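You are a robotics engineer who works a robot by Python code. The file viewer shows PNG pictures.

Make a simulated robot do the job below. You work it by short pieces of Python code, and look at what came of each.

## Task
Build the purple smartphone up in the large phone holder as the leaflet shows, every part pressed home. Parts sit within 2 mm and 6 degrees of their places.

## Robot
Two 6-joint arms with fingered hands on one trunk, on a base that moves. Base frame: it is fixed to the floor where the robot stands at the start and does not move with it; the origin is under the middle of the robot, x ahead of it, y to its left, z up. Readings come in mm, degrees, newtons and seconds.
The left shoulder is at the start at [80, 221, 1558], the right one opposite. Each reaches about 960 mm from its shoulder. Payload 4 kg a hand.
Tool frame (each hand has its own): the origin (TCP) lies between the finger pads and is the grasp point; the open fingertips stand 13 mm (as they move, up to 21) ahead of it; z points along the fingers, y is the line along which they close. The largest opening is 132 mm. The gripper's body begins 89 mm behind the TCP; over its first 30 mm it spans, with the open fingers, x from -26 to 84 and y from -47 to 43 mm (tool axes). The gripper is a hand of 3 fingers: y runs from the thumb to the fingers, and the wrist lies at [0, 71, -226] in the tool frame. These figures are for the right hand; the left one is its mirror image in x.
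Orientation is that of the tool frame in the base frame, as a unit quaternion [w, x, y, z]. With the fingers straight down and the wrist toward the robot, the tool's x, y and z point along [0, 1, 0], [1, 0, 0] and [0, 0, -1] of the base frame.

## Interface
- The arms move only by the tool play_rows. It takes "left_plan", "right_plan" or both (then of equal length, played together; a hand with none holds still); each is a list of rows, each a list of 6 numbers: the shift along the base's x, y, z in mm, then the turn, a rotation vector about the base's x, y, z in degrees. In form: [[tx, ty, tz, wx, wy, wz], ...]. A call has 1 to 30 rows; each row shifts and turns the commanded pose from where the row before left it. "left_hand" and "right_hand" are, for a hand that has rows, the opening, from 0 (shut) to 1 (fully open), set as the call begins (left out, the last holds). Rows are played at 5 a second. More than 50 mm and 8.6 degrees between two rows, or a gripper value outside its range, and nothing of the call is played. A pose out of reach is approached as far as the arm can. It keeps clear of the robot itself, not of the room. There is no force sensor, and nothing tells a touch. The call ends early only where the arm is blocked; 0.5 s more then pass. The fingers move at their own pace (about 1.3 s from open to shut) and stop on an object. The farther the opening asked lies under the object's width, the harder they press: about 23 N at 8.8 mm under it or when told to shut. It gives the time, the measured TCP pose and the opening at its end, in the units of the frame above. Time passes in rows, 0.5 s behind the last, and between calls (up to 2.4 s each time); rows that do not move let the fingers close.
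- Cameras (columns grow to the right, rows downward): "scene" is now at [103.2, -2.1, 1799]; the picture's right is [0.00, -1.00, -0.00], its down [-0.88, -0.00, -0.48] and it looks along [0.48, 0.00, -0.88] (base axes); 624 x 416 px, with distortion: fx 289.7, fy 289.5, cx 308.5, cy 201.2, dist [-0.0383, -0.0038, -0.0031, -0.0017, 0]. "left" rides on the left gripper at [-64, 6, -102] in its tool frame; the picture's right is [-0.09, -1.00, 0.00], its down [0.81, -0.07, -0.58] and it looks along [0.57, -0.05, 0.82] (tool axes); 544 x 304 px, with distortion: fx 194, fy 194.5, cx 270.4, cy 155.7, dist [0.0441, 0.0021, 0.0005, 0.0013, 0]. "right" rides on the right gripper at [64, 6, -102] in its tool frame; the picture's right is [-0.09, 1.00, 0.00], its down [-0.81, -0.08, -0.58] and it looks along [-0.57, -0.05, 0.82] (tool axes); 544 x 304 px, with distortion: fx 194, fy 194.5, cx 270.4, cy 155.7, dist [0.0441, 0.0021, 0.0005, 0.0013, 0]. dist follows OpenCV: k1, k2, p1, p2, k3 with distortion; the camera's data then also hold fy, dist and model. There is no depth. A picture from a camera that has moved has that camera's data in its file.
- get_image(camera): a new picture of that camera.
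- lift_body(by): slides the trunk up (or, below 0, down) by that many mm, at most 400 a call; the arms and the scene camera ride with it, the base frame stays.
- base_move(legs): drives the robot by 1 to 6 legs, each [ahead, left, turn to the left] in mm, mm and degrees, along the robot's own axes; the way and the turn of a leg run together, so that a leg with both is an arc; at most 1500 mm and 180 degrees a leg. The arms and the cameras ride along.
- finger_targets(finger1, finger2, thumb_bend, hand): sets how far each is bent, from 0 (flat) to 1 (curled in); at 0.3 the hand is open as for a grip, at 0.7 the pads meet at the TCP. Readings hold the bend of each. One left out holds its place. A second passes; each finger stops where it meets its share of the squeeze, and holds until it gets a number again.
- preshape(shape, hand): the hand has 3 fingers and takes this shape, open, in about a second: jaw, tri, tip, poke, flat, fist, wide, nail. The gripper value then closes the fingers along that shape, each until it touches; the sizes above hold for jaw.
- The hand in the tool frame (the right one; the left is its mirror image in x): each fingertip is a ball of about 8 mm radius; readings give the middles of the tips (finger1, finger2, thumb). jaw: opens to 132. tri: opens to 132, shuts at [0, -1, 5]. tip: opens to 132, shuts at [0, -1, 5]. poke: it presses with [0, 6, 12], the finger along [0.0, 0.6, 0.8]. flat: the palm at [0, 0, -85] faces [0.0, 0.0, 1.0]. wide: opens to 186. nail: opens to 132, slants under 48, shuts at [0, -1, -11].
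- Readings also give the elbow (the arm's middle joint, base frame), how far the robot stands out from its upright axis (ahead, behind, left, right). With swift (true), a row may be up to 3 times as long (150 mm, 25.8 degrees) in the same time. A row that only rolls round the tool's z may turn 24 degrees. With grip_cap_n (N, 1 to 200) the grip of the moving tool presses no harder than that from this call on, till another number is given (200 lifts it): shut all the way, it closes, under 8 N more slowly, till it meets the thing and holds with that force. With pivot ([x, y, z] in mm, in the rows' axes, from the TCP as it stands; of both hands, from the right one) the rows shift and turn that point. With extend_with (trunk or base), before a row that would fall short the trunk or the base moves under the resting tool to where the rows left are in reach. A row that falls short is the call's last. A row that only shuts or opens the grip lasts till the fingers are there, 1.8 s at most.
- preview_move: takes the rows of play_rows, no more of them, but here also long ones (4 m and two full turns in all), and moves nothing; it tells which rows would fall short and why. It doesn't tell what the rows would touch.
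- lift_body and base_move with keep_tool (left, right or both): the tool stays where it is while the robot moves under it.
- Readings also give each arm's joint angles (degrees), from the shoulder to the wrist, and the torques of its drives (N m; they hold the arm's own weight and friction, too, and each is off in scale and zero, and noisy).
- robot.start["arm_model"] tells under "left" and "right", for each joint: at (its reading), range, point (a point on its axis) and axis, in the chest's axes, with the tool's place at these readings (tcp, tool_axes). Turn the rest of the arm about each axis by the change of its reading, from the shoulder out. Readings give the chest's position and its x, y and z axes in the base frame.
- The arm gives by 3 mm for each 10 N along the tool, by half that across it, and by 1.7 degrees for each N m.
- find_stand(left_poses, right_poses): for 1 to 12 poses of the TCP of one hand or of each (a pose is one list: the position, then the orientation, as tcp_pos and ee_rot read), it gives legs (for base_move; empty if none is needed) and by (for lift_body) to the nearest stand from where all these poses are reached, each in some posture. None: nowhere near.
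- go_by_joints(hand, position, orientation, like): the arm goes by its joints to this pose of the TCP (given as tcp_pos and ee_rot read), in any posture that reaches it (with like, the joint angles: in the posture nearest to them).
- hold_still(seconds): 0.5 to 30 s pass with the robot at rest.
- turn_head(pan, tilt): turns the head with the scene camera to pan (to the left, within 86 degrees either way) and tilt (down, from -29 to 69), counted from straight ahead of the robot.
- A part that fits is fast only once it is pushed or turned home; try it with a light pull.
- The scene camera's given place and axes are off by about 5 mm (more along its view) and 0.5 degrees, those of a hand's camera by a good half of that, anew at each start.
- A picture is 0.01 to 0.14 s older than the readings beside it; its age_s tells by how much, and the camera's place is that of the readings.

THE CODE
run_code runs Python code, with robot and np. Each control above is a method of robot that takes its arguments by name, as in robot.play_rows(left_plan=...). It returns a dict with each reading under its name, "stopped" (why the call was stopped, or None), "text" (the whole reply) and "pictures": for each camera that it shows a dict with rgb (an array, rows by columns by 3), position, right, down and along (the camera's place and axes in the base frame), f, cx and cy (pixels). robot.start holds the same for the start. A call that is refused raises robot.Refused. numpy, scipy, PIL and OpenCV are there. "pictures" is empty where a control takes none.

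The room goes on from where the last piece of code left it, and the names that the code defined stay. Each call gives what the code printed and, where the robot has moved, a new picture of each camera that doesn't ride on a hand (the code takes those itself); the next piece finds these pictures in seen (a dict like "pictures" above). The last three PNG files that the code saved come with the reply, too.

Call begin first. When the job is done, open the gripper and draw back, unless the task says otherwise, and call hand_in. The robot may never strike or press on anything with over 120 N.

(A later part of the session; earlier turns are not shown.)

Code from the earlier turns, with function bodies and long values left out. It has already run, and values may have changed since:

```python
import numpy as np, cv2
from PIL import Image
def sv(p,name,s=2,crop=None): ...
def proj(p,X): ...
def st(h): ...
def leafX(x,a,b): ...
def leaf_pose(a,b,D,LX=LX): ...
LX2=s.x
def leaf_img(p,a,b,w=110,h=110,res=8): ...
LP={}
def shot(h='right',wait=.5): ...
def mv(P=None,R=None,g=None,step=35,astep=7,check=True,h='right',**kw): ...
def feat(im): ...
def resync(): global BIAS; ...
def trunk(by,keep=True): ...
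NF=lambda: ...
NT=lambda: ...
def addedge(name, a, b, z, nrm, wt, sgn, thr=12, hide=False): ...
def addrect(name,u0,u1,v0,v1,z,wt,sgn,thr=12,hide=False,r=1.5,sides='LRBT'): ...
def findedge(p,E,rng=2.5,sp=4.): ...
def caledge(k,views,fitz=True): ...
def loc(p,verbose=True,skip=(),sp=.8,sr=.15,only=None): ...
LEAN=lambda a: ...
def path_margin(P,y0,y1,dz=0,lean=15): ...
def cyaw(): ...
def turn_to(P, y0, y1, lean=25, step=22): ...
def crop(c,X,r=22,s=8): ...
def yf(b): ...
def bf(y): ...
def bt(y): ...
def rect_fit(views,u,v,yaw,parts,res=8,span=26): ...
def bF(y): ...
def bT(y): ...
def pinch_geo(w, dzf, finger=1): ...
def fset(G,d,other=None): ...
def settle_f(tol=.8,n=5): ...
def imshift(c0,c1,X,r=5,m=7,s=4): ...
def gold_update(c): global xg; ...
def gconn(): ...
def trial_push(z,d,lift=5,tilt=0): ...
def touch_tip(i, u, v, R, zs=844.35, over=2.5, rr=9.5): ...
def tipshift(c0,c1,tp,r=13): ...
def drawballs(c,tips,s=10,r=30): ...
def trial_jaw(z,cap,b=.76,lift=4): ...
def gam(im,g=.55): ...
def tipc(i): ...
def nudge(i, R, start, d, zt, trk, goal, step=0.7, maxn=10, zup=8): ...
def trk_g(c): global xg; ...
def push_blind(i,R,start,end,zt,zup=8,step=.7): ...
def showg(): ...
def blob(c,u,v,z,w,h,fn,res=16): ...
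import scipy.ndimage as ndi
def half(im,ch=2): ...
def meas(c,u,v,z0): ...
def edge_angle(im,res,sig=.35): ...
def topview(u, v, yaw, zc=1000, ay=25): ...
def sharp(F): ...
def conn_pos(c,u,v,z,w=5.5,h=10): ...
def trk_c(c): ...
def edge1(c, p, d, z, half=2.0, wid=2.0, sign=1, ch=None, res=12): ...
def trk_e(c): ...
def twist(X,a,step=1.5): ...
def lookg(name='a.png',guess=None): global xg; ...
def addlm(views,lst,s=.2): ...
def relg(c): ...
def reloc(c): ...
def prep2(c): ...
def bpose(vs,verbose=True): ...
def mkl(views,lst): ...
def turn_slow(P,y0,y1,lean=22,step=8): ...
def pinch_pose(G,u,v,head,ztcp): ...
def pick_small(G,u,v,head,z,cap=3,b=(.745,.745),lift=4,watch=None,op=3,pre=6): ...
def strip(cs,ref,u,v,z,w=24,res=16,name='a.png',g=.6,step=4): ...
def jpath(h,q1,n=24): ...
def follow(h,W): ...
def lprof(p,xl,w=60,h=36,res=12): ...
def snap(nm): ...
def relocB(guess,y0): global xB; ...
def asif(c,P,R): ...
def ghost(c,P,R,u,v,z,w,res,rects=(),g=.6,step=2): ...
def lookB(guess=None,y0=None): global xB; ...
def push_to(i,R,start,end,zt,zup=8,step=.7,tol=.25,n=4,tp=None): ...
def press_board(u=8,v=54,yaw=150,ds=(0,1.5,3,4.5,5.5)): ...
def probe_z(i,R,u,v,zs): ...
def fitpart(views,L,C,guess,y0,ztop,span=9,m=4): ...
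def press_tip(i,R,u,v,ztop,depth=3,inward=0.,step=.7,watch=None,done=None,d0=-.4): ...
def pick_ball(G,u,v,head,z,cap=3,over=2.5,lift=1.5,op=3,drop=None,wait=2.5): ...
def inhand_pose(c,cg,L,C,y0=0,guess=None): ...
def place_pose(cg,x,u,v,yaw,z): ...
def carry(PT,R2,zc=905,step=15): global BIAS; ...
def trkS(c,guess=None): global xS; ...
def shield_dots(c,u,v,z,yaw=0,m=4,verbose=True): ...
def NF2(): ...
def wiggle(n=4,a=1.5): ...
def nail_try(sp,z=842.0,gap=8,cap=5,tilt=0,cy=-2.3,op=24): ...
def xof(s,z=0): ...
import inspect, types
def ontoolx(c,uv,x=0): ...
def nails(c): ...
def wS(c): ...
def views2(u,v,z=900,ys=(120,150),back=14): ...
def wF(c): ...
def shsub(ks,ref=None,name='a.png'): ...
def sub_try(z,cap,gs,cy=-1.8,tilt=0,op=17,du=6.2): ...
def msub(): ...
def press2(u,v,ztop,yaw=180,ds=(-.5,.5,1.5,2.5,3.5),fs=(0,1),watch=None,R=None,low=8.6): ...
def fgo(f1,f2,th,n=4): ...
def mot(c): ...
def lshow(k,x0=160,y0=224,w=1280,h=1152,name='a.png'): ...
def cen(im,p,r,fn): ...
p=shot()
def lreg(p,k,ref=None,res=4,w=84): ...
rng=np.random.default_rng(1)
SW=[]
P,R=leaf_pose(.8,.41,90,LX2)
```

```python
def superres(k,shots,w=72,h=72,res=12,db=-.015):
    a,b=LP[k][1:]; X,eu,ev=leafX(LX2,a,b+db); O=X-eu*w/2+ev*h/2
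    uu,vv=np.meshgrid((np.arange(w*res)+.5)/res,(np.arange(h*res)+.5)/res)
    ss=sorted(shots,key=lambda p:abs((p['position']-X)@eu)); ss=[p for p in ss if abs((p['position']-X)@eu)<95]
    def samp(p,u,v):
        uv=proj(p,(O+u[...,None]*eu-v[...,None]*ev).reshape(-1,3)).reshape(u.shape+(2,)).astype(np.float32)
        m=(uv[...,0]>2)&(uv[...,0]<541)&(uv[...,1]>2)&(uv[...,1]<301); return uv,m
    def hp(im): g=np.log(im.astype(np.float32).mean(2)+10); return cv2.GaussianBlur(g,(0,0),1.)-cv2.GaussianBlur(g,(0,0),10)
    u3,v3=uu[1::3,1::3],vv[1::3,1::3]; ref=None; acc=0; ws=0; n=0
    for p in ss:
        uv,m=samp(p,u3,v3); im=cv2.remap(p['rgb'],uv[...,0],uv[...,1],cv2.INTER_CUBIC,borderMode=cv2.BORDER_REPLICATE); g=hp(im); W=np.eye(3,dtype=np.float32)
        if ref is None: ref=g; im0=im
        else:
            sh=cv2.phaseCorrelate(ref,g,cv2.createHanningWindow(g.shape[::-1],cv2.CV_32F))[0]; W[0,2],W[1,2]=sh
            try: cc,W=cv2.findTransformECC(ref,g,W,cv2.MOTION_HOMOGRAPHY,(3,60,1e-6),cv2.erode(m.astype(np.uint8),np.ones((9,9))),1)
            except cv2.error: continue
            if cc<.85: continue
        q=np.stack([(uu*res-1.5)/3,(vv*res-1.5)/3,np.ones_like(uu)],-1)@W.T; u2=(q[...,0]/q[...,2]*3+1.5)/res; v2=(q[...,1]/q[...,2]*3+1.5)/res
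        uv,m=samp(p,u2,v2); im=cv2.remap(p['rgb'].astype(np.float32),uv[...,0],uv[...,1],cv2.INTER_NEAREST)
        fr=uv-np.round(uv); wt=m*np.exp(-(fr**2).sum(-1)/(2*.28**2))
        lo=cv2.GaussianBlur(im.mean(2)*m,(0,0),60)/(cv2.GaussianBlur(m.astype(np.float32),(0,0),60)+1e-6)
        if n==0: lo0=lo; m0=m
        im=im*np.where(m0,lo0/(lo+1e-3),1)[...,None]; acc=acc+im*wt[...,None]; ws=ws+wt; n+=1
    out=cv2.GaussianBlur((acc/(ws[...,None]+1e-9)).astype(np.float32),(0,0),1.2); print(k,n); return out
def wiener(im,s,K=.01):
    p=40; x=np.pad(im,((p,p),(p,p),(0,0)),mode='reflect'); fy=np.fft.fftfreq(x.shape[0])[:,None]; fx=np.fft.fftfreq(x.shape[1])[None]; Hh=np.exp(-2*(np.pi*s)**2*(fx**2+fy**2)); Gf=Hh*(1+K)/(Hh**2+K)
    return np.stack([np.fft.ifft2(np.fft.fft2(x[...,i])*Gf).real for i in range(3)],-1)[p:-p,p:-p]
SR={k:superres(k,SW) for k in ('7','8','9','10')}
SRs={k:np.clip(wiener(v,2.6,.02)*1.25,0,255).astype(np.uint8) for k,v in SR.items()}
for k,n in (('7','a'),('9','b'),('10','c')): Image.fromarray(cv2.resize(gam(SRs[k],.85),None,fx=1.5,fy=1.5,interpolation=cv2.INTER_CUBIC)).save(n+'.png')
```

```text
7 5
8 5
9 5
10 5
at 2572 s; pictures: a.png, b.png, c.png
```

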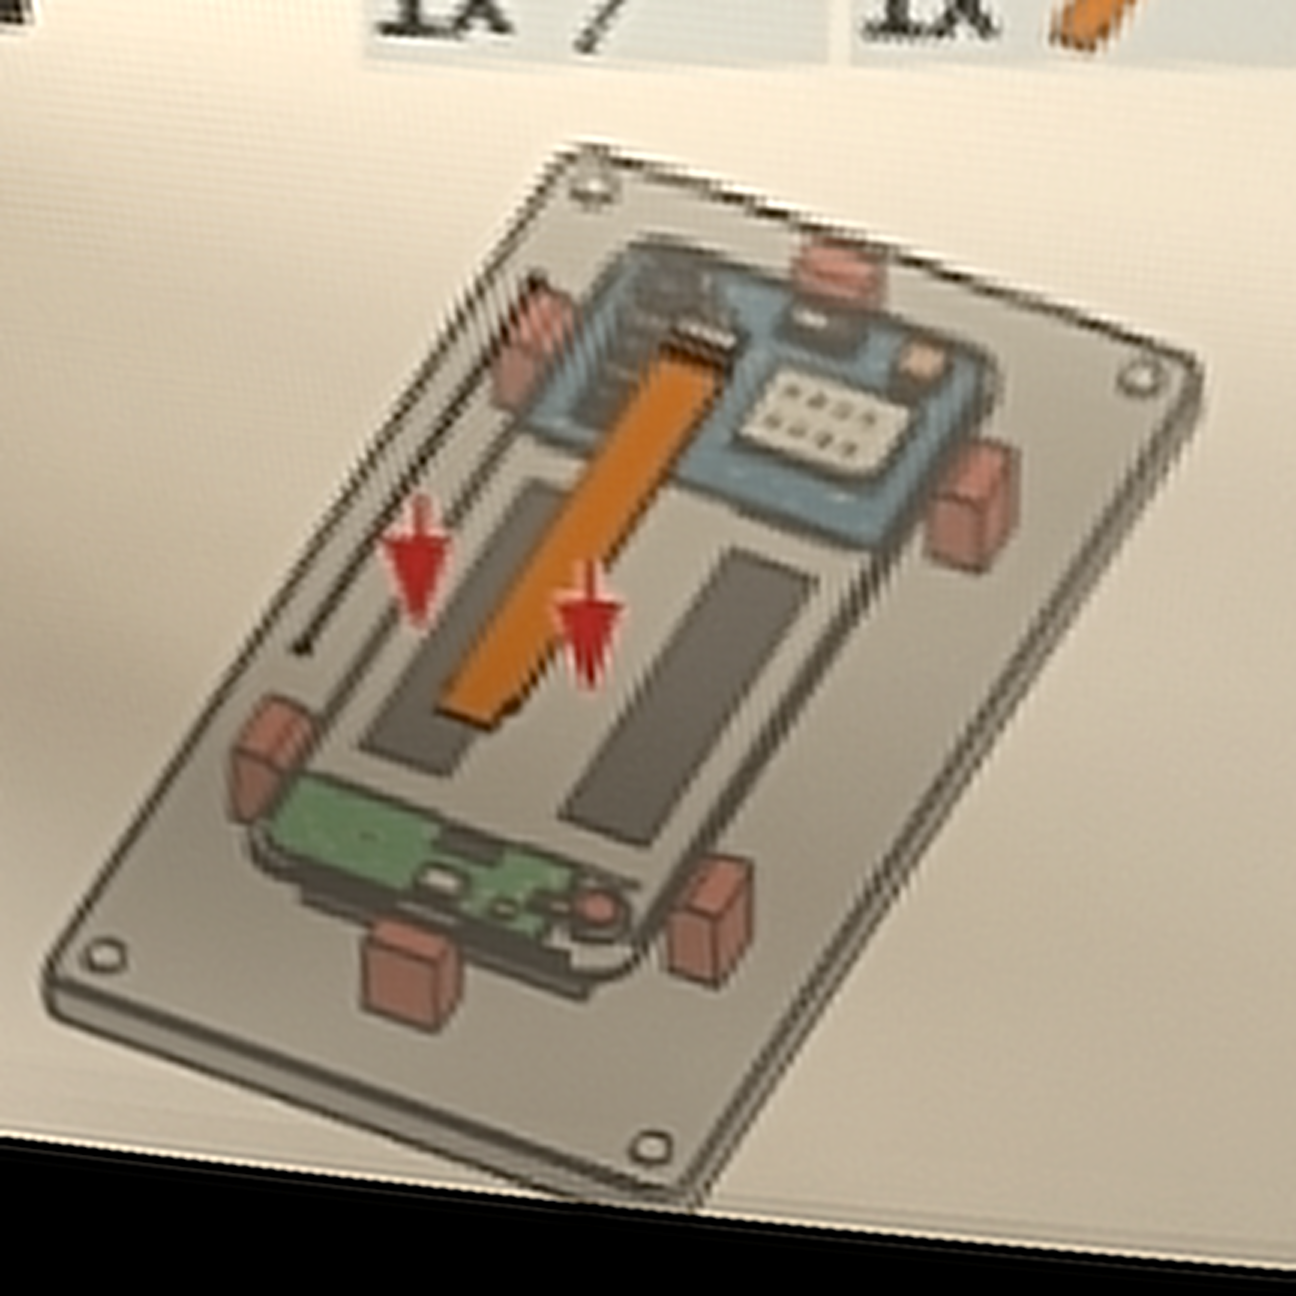

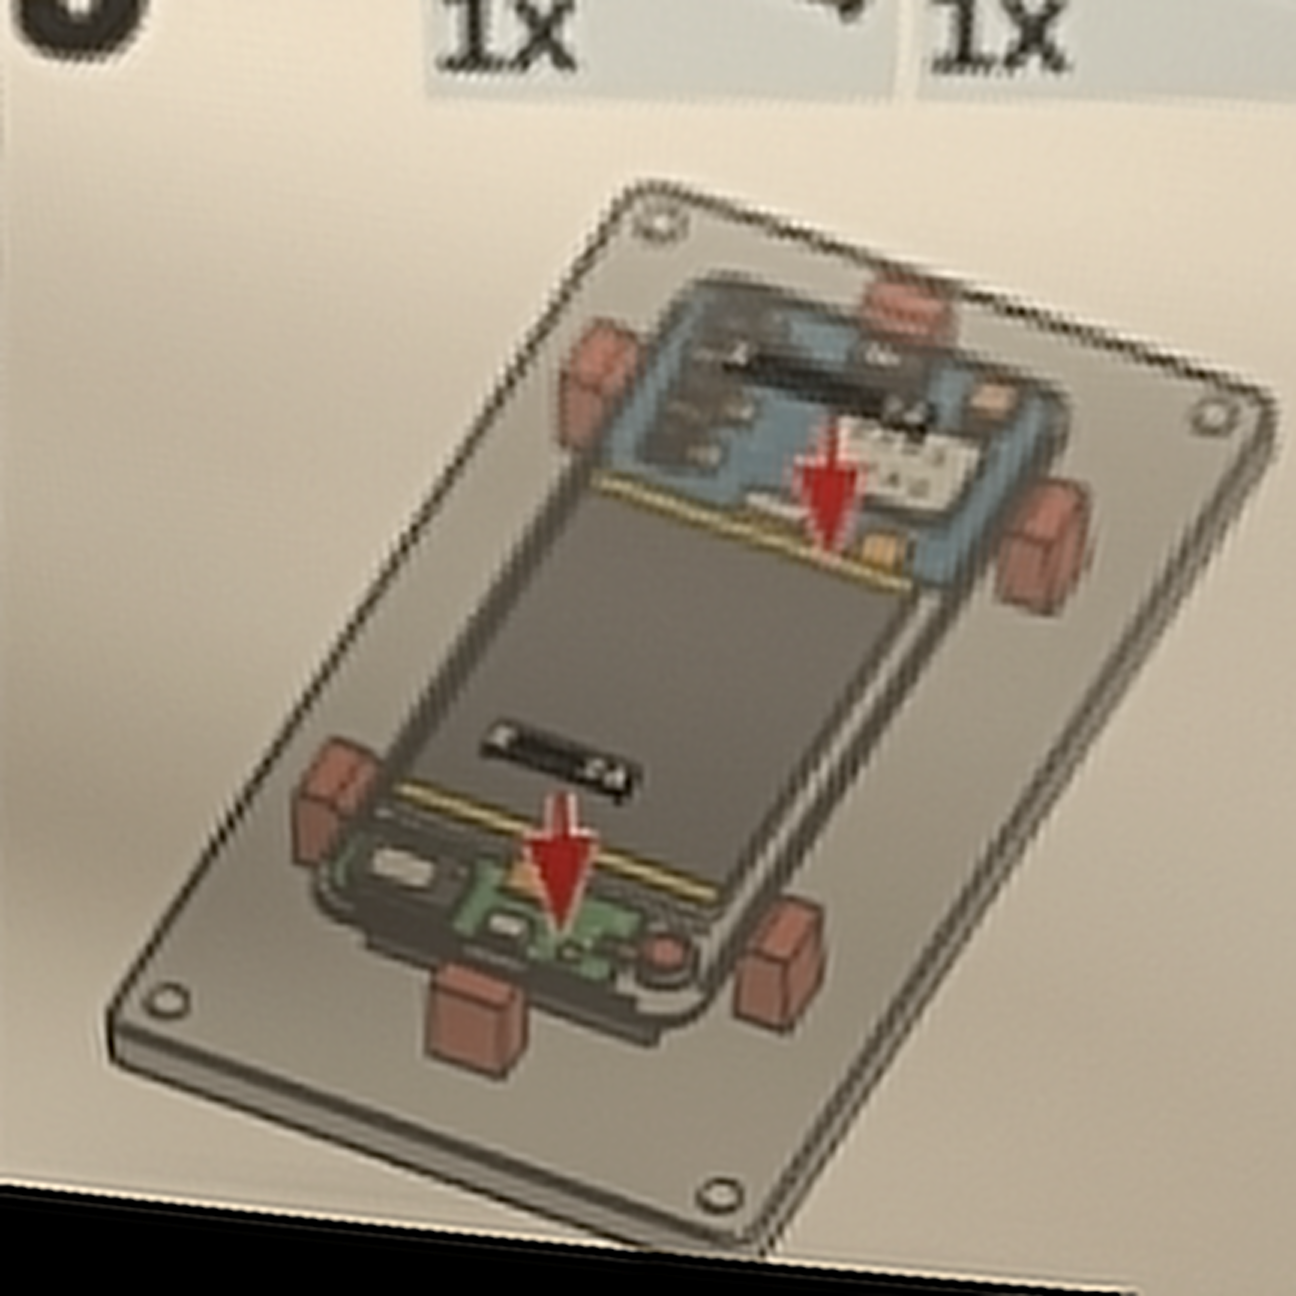

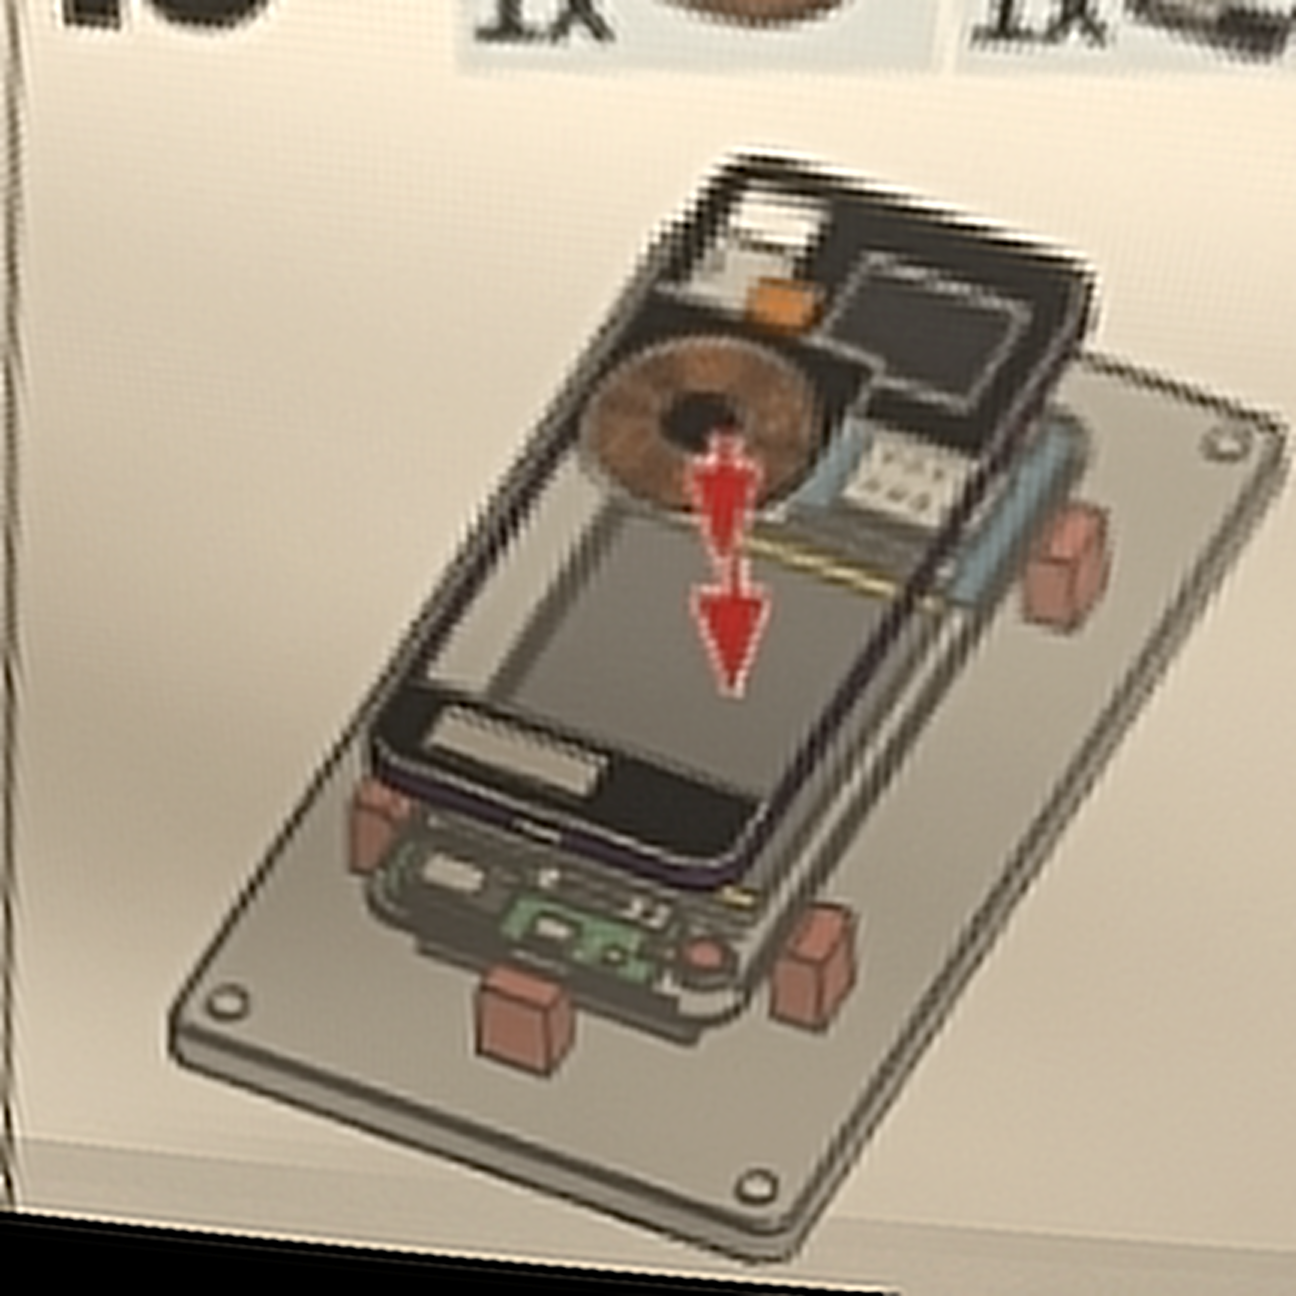

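```python
src=inspect.getsource(superres)
src=src.replace("g=hp(im); W=","g=hp(im)*cv2.GaussianBlur(cv2.erode((m&(v3<64)&(v3>6)).astype(np.uint8),np.ones((13,13))).astype(np.float32),(0,0),2); W=").replace("if cc<.85: continue","if cc<.8: print('cc',round(cc,2),end=' '); continue")
exec(src)
SR={k:superres(k,SW) for k in ('7','8','9','10')}
SRs={k:np.clip(wiener(v,2.8,.012)*1.25,0,255).astype(np.uint8) for k,v in SR.items()}
for k,n in (('7','a'),('9','b'),('10','c')): Image.fromarray(cv2.resize(gam(SRs[k],.85),None,fx=1.5,fy=1.5,interpolation=cv2.INTER_CUBIC)).save(n+'.png')
```

```text
cc 0.77 cc 0.73 cc 0.7 cc 0.69 cc 0.66 cc 0.64 cc 0.63 cc 0.61 7 7
cc 0.79 cc 0.76 cc 0.72 cc 0.69 cc 0.68 cc 0.65 cc 0.63 cc 0.61 cc 0.59 cc 0.59 cc 0.56 cc 0.56 cc 0.55 cc 0.52 cc 0.53 8 6
cc 0.75 cc 0.71 cc 0.69 cc 0.66 cc 0.63 cc 0.61 cc 0.6 cc 0.58 cc 0.55 cc 0.55 cc 0.48 cc 0.52 cc 0.44 cc 0.49 cc 0.47 cc 0.41 cc 0.41 cc 0.4 cc 0.39 cc 0.39 cc 0.36 cc 0.4 cc 0.32 cc 0.44 cc 0.33 cc 0.42 9 7
cc 0.78 cc 0.74 cc 0.73 cc 0.7 cc 0.69 cc 0.65 cc 0.63 cc 0.62 cc 0.6 cc 0.6 cc 0.57 cc 0.57 cc 0.55 cc 0.53 cc 0.52 cc 0.5 10 7
at 2572 s; pictures: a.png, b.png, c.png
```

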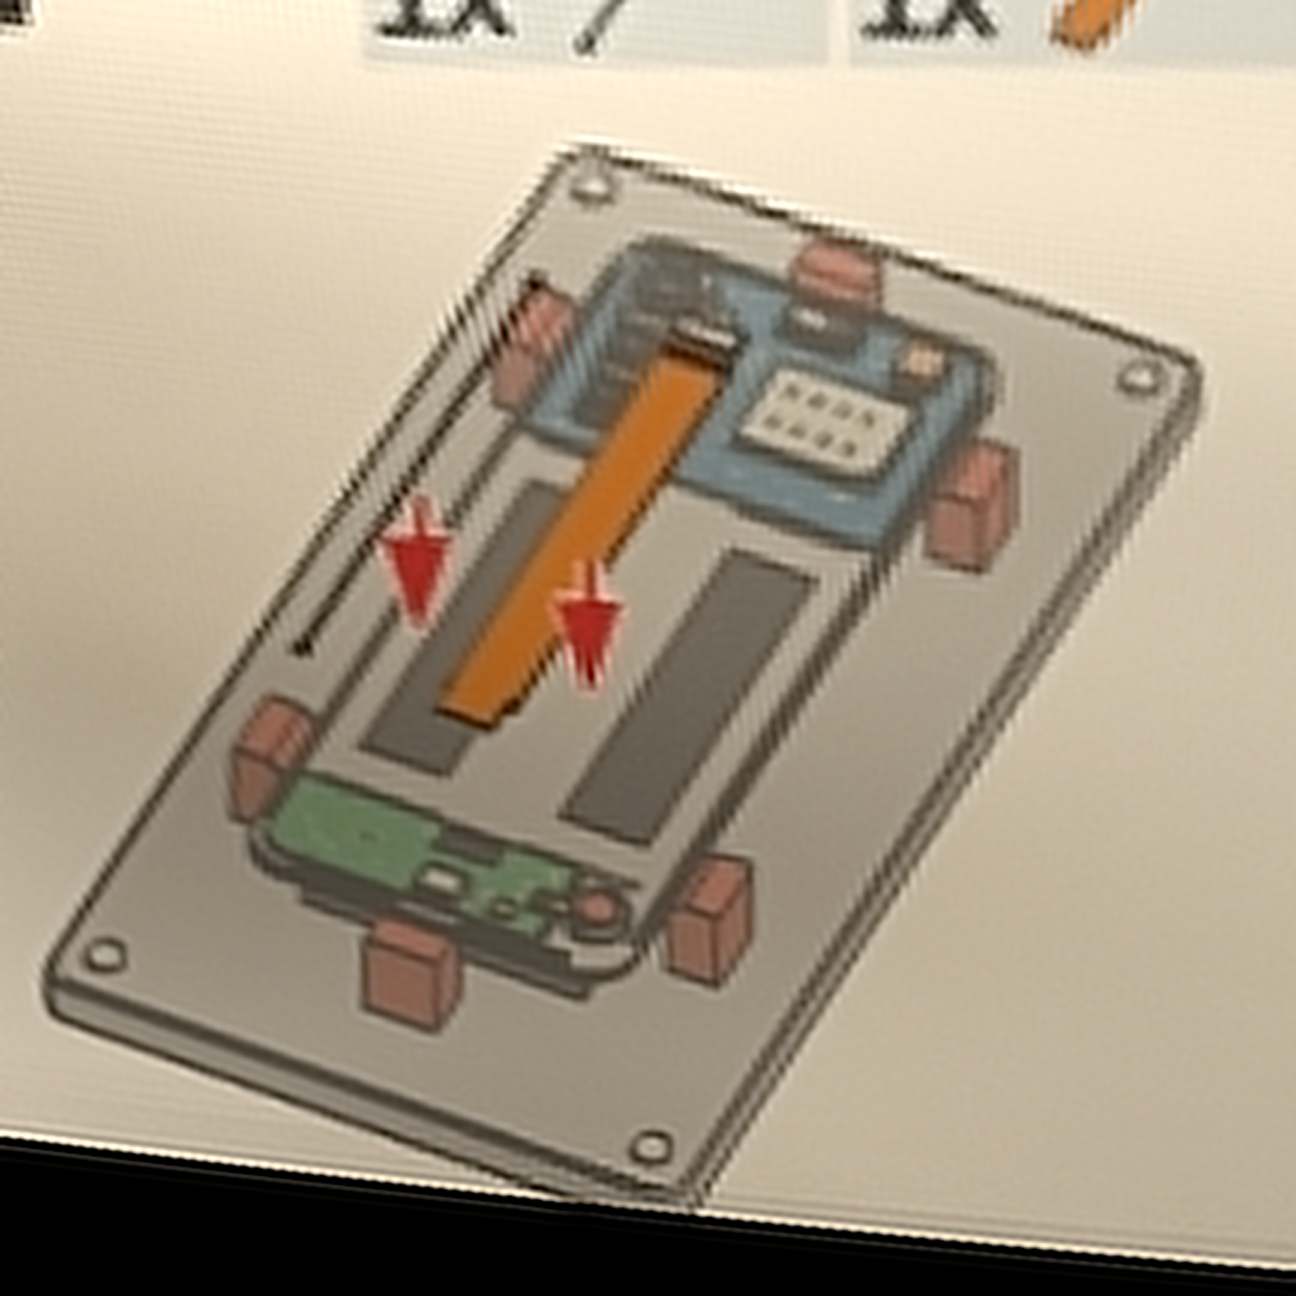

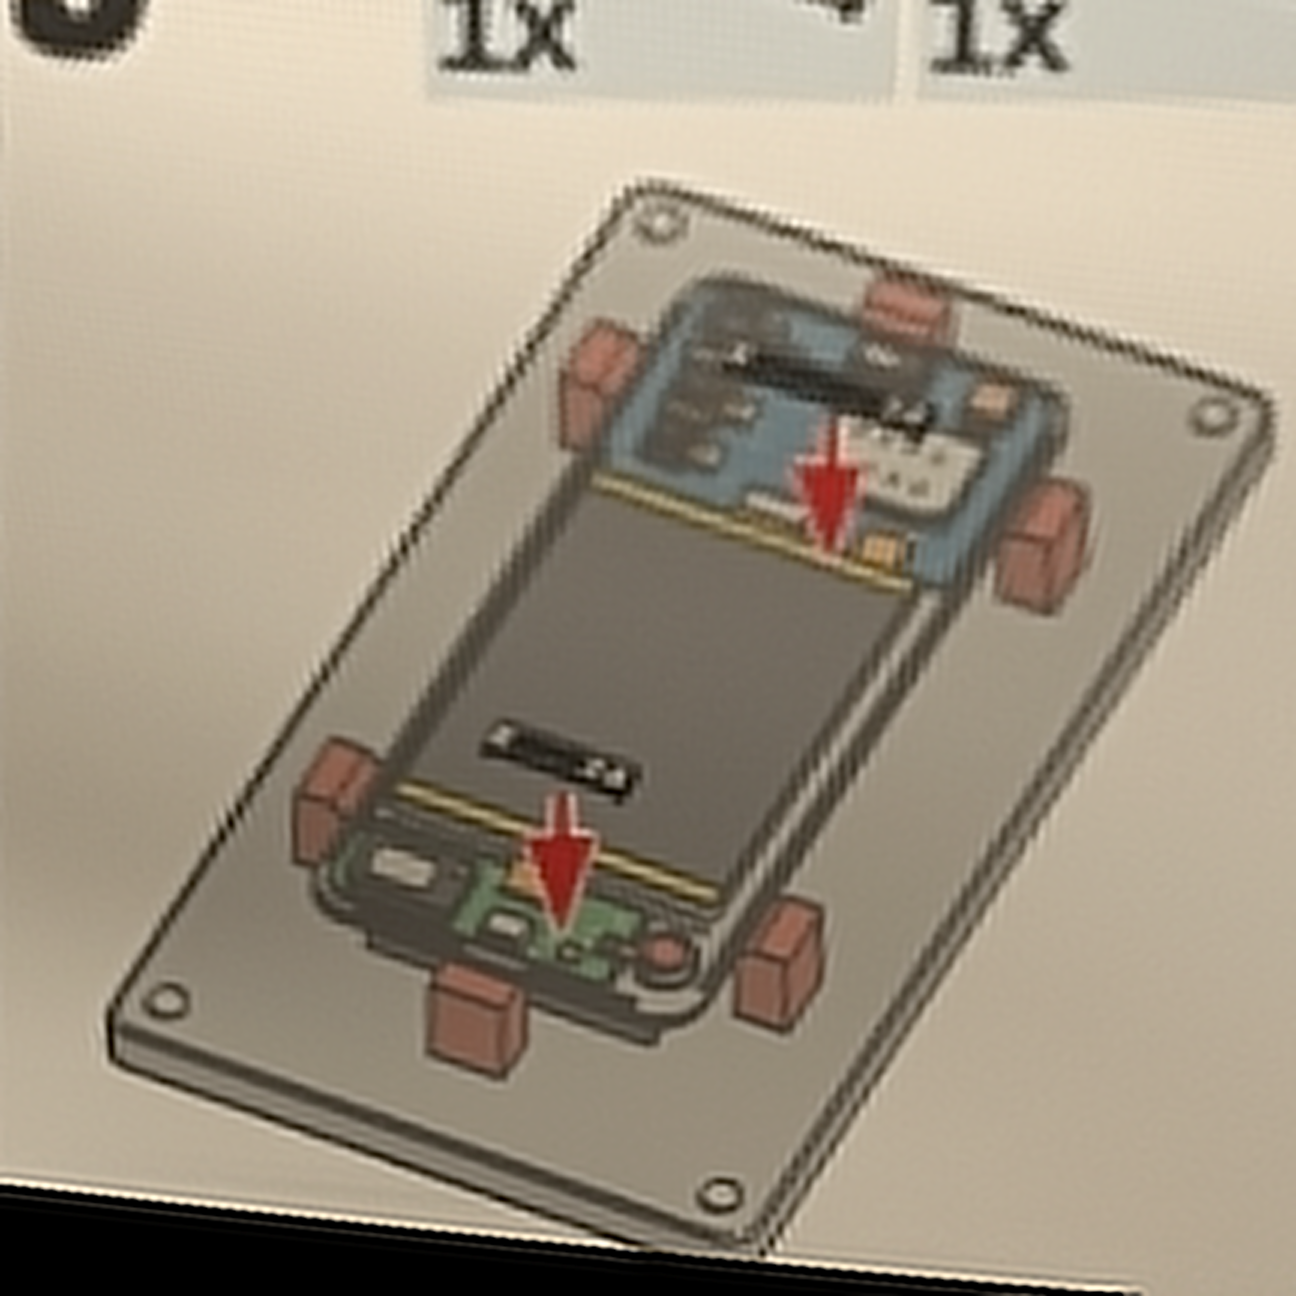

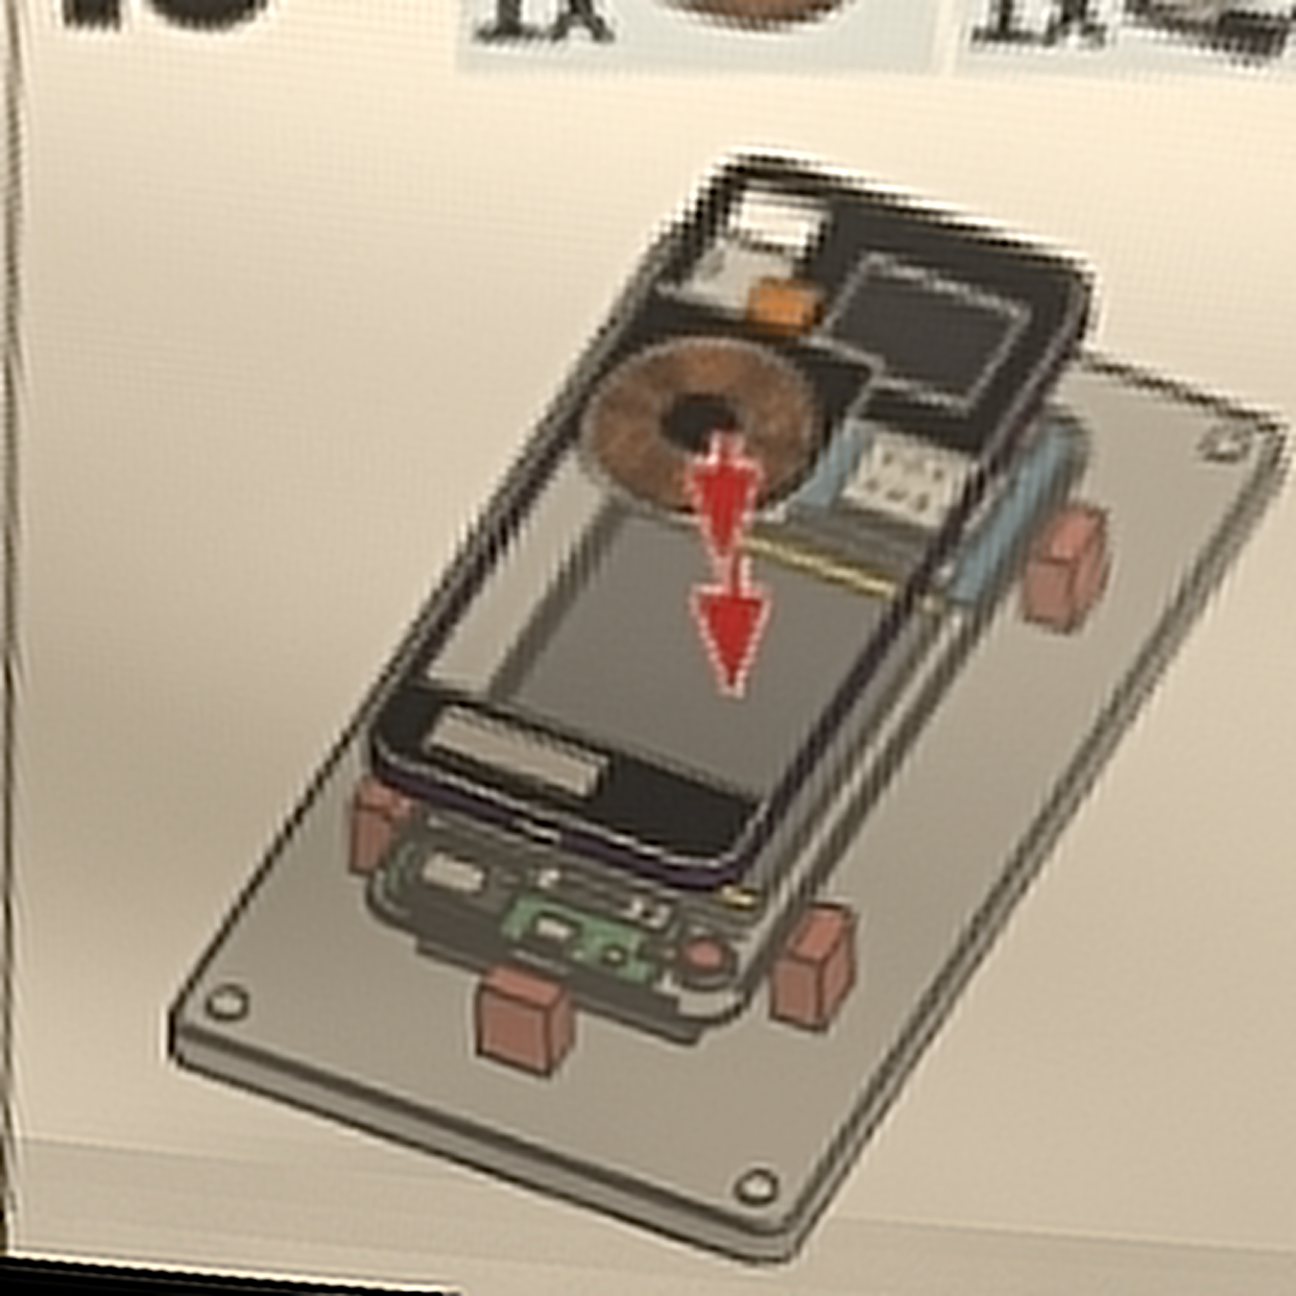

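```python
src=src.replace("cv2.phaseCorrelate(ref,g,","cv2.phaseCorrelate(ref.copy(),g.copy(),"); exec(src)
SR={k:superres(k,SW) for k in ('7','8','9','10')}
SRs={k:np.clip(wiener(v,2.8,.008)*1.25,0,255).astype(np.uint8) for k,v in SR.items()}
for k,n in (('7','a'),('9','b'),('10','c')): Image.fromarray(cv2.resize(gam(SRs[k],.85),None,fx=1.5,fy=1.5,interpolation=cv2.INTER_CUBIC)).save(n+'.png')
```

```text
7 15
8 29
9 33
10 23
at 2572 s; pictures: a.png, b.png, c.png
```

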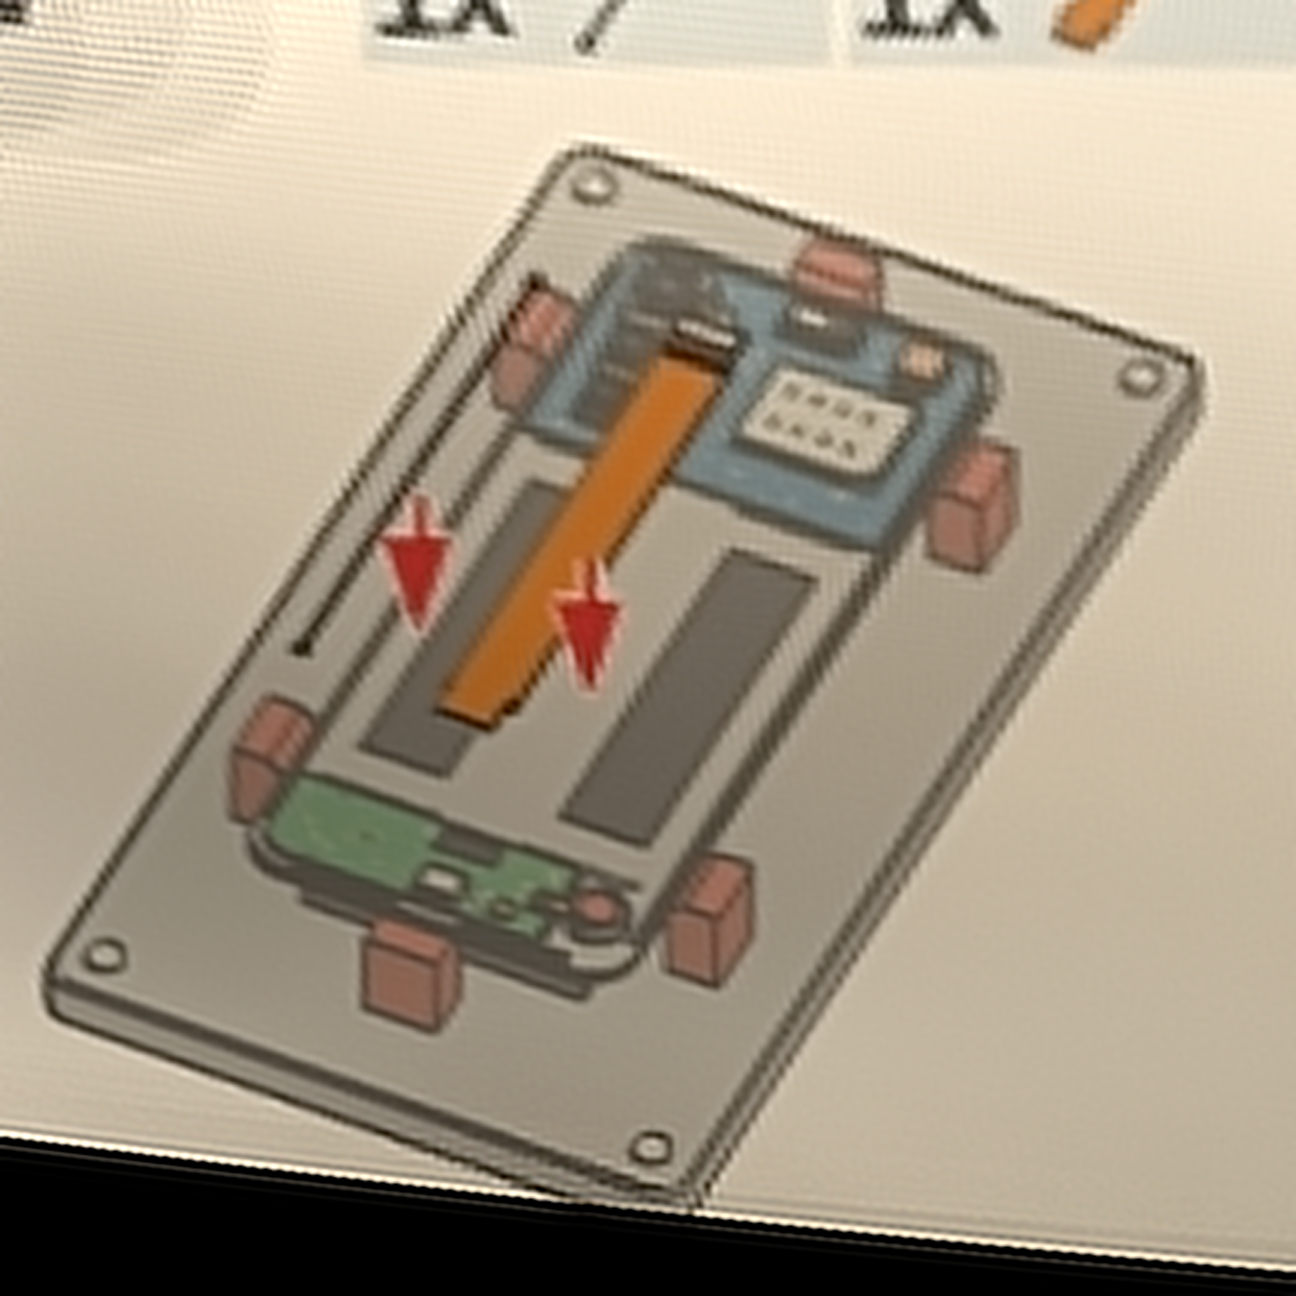

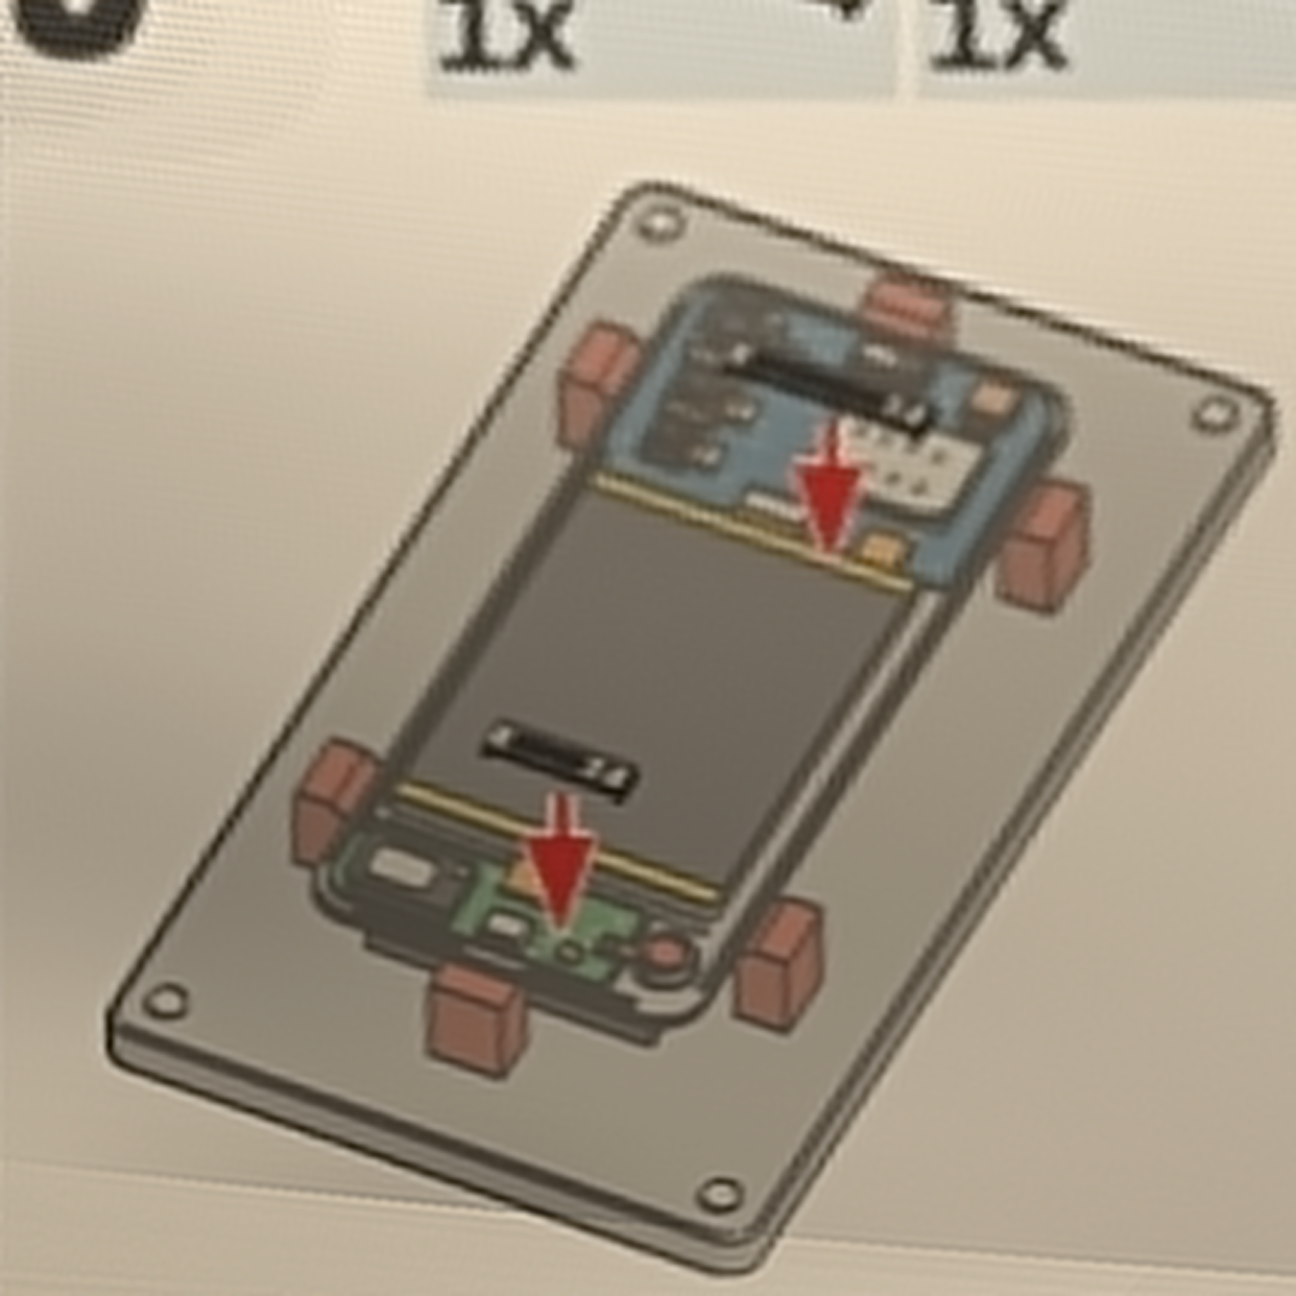

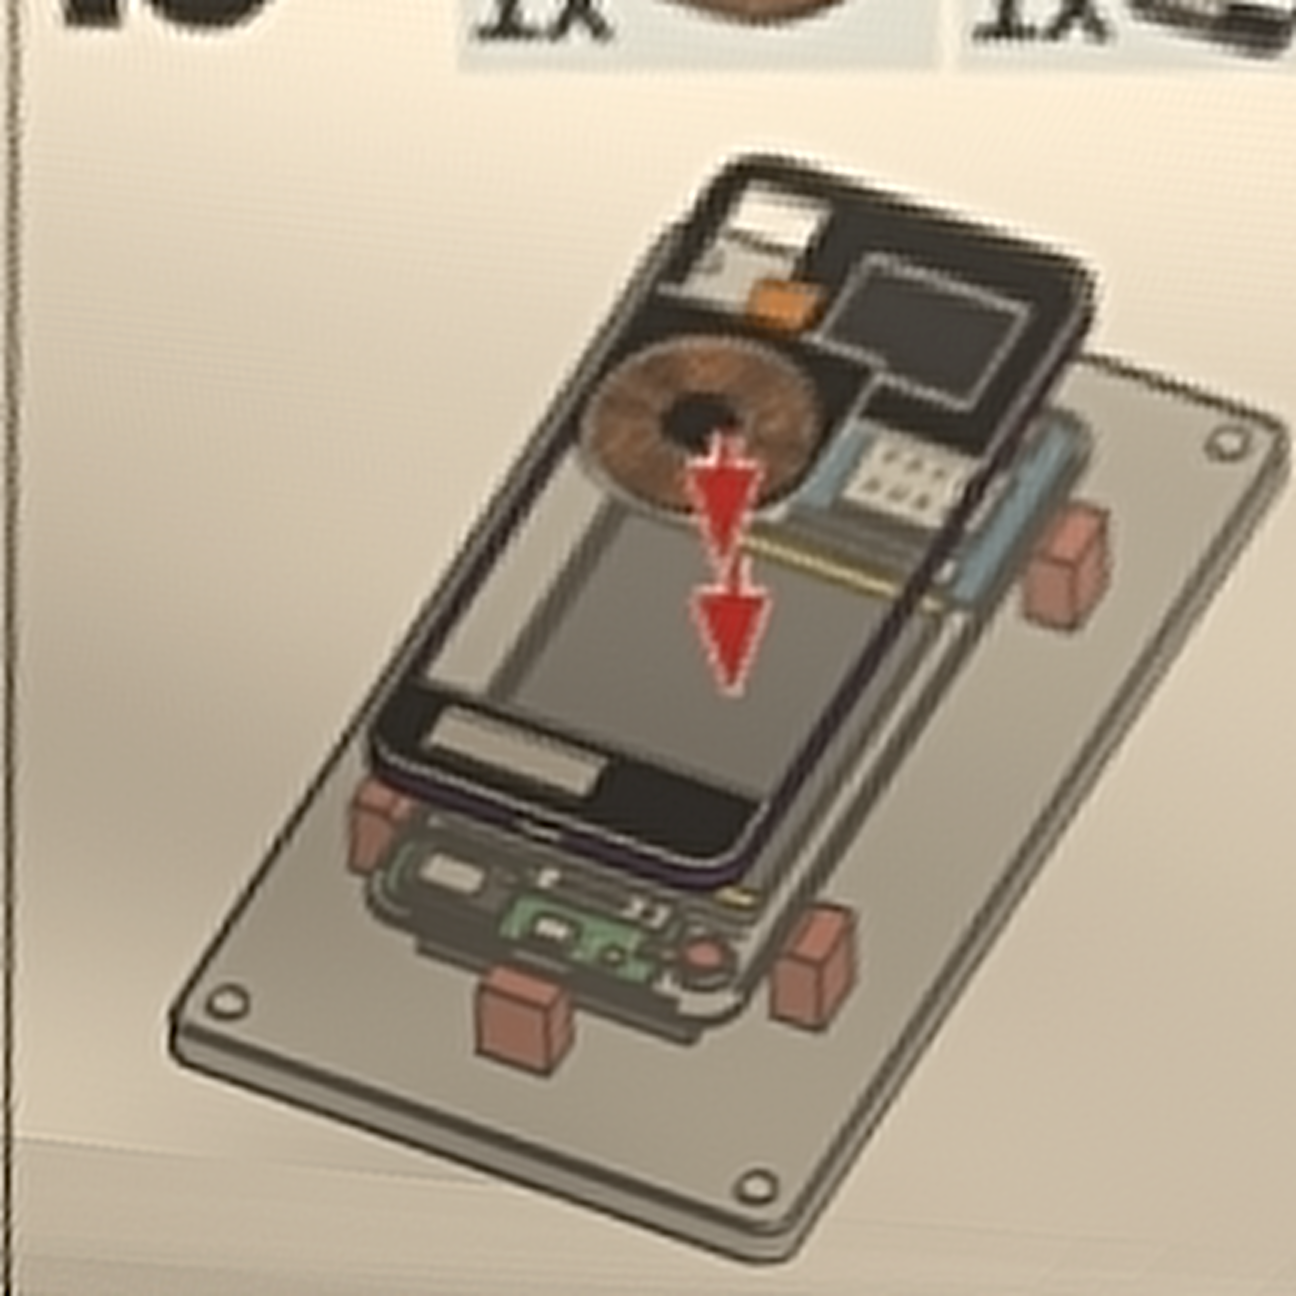

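```python
SM={k:cv2.resize(np.clip(wiener(v,2.4,.03)*1.25,0,255).astype(np.uint8),None,fx=1.5,fy=1.5,interpolation=cv2.INTER_CUBIC) for k,v in SR.items()}
KP={'TL':(-53.25,101,851.4),'TR':(53.25,101,851.4),'BL':(-53.25,-101,851.4),'BR':(53.25,-101,851.4),'mot':(27.7,-68.9,869.85),'fc':(24.25,71.9,871.1),'usb':(0.15,-75.45,870.6)}
PX={'7':dict(TL=(594,185),TR=(1139,378),BL=(106,955),BR=(651,1147),mot=(599,908),fc=(923,359),usb=(442,879)),
'9':dict(TL=(659,222),TR=(1213,414),BL=(166,1001),BR=(720,1194),mot=(665,951),fc=(992,398),usb=(507,923)),
'10':dict(TR=(1226,442),BL=(228,1001),BR=(756,1186),mot=(706,954),usb=(552,927))}
def bright(im,p,r,fn=lambda a:a.mean(-1),fr=.5):
    p=np.array(p,float)
    for it in range(4):
        yy,xx=np.mgrid[int(p[1])-2*r:int(p[1])+2*r+1,int(p[0])-2*r:int(p[0])+2*r+1]; f=fn(im[yy,xx].astype(float)); m=np.hypot(xx-p[0],yy-p[1])<r
        t=f[m].min()+fr*(f[m].max()-f[m].min()); lab,n=ndi.label((f>t)&m); l=lab[2*r,2*r] or 1; w=(lab==l)*np.clip((f-t)/8,0,1); p=np.array([(w*xx).sum(),(w*yy).sum()])/w.sum()
    return p
AF={}
def fitpanel(k):
    pts={}
    for n,p in PX[k].items():
        pts[n]=bright(SM[k],p,{'mot':26,'fc':27,'usb':26}.get(n,17),(lambda a:a[...,0]-a[...,2]) if n in('mot',) else (lambda a:a[...,0]) )
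    X=np.array([np.r_[np.array(KP[n])-[0,0,868],1] for n in pts]); Y=np.array(list(pts.values())); A=np.linalg.lstsq(X,Y,rcond=None)[0]; AF[k]=A
    print(k,A.round(3).tolist(),{n:r.round(1).tolist() for n,r in zip(pts,Y-X@A)})
for k in PX: fitpanel(k)
Image.fromarray(gam(SM['8'],.85)).save('a.png')
```

```text
7 [[5.137, 1.805], [2.424, -3.817], [0.023, -3.837], [623.037, 601.996]] {'TL': [-0.6, 0.0], 'TR': [0.3, -0.4], 'BL': [0.5, -0.0], 'BR': [-0.2, 0.4], 'mot': [-0.6, -0.3], 'fc': [0.4, 0.5], 'usb': [0.2, -0.2]}
9 [[5.201, 1.807], [2.448, -3.862], [-0.025, -3.874], [690.317, 643.283]] {'TL': [-0.3, 0.3], 'TR': [0.2, -0.5], 'BL': [0.3, -0.2], 'BR': [-0.2, 0.5], 'mot': [-0.3, -0.3], 'fc': [0.1, 0.4], 'usb': [0.2, -0.1]}
10 [[4.968, 1.733], [2.339, -3.692], [-0.036, -3.75], [727.771, 659.267]] {'TR': [0.0, 0.0], 'BL': [-0.0, -0.0], 'BR': [0.0, 0.0], 'mot': [-0.1, -0.1], 'usb': [0.1, 0.1]}
at 2572 s; pictures: a.png
```

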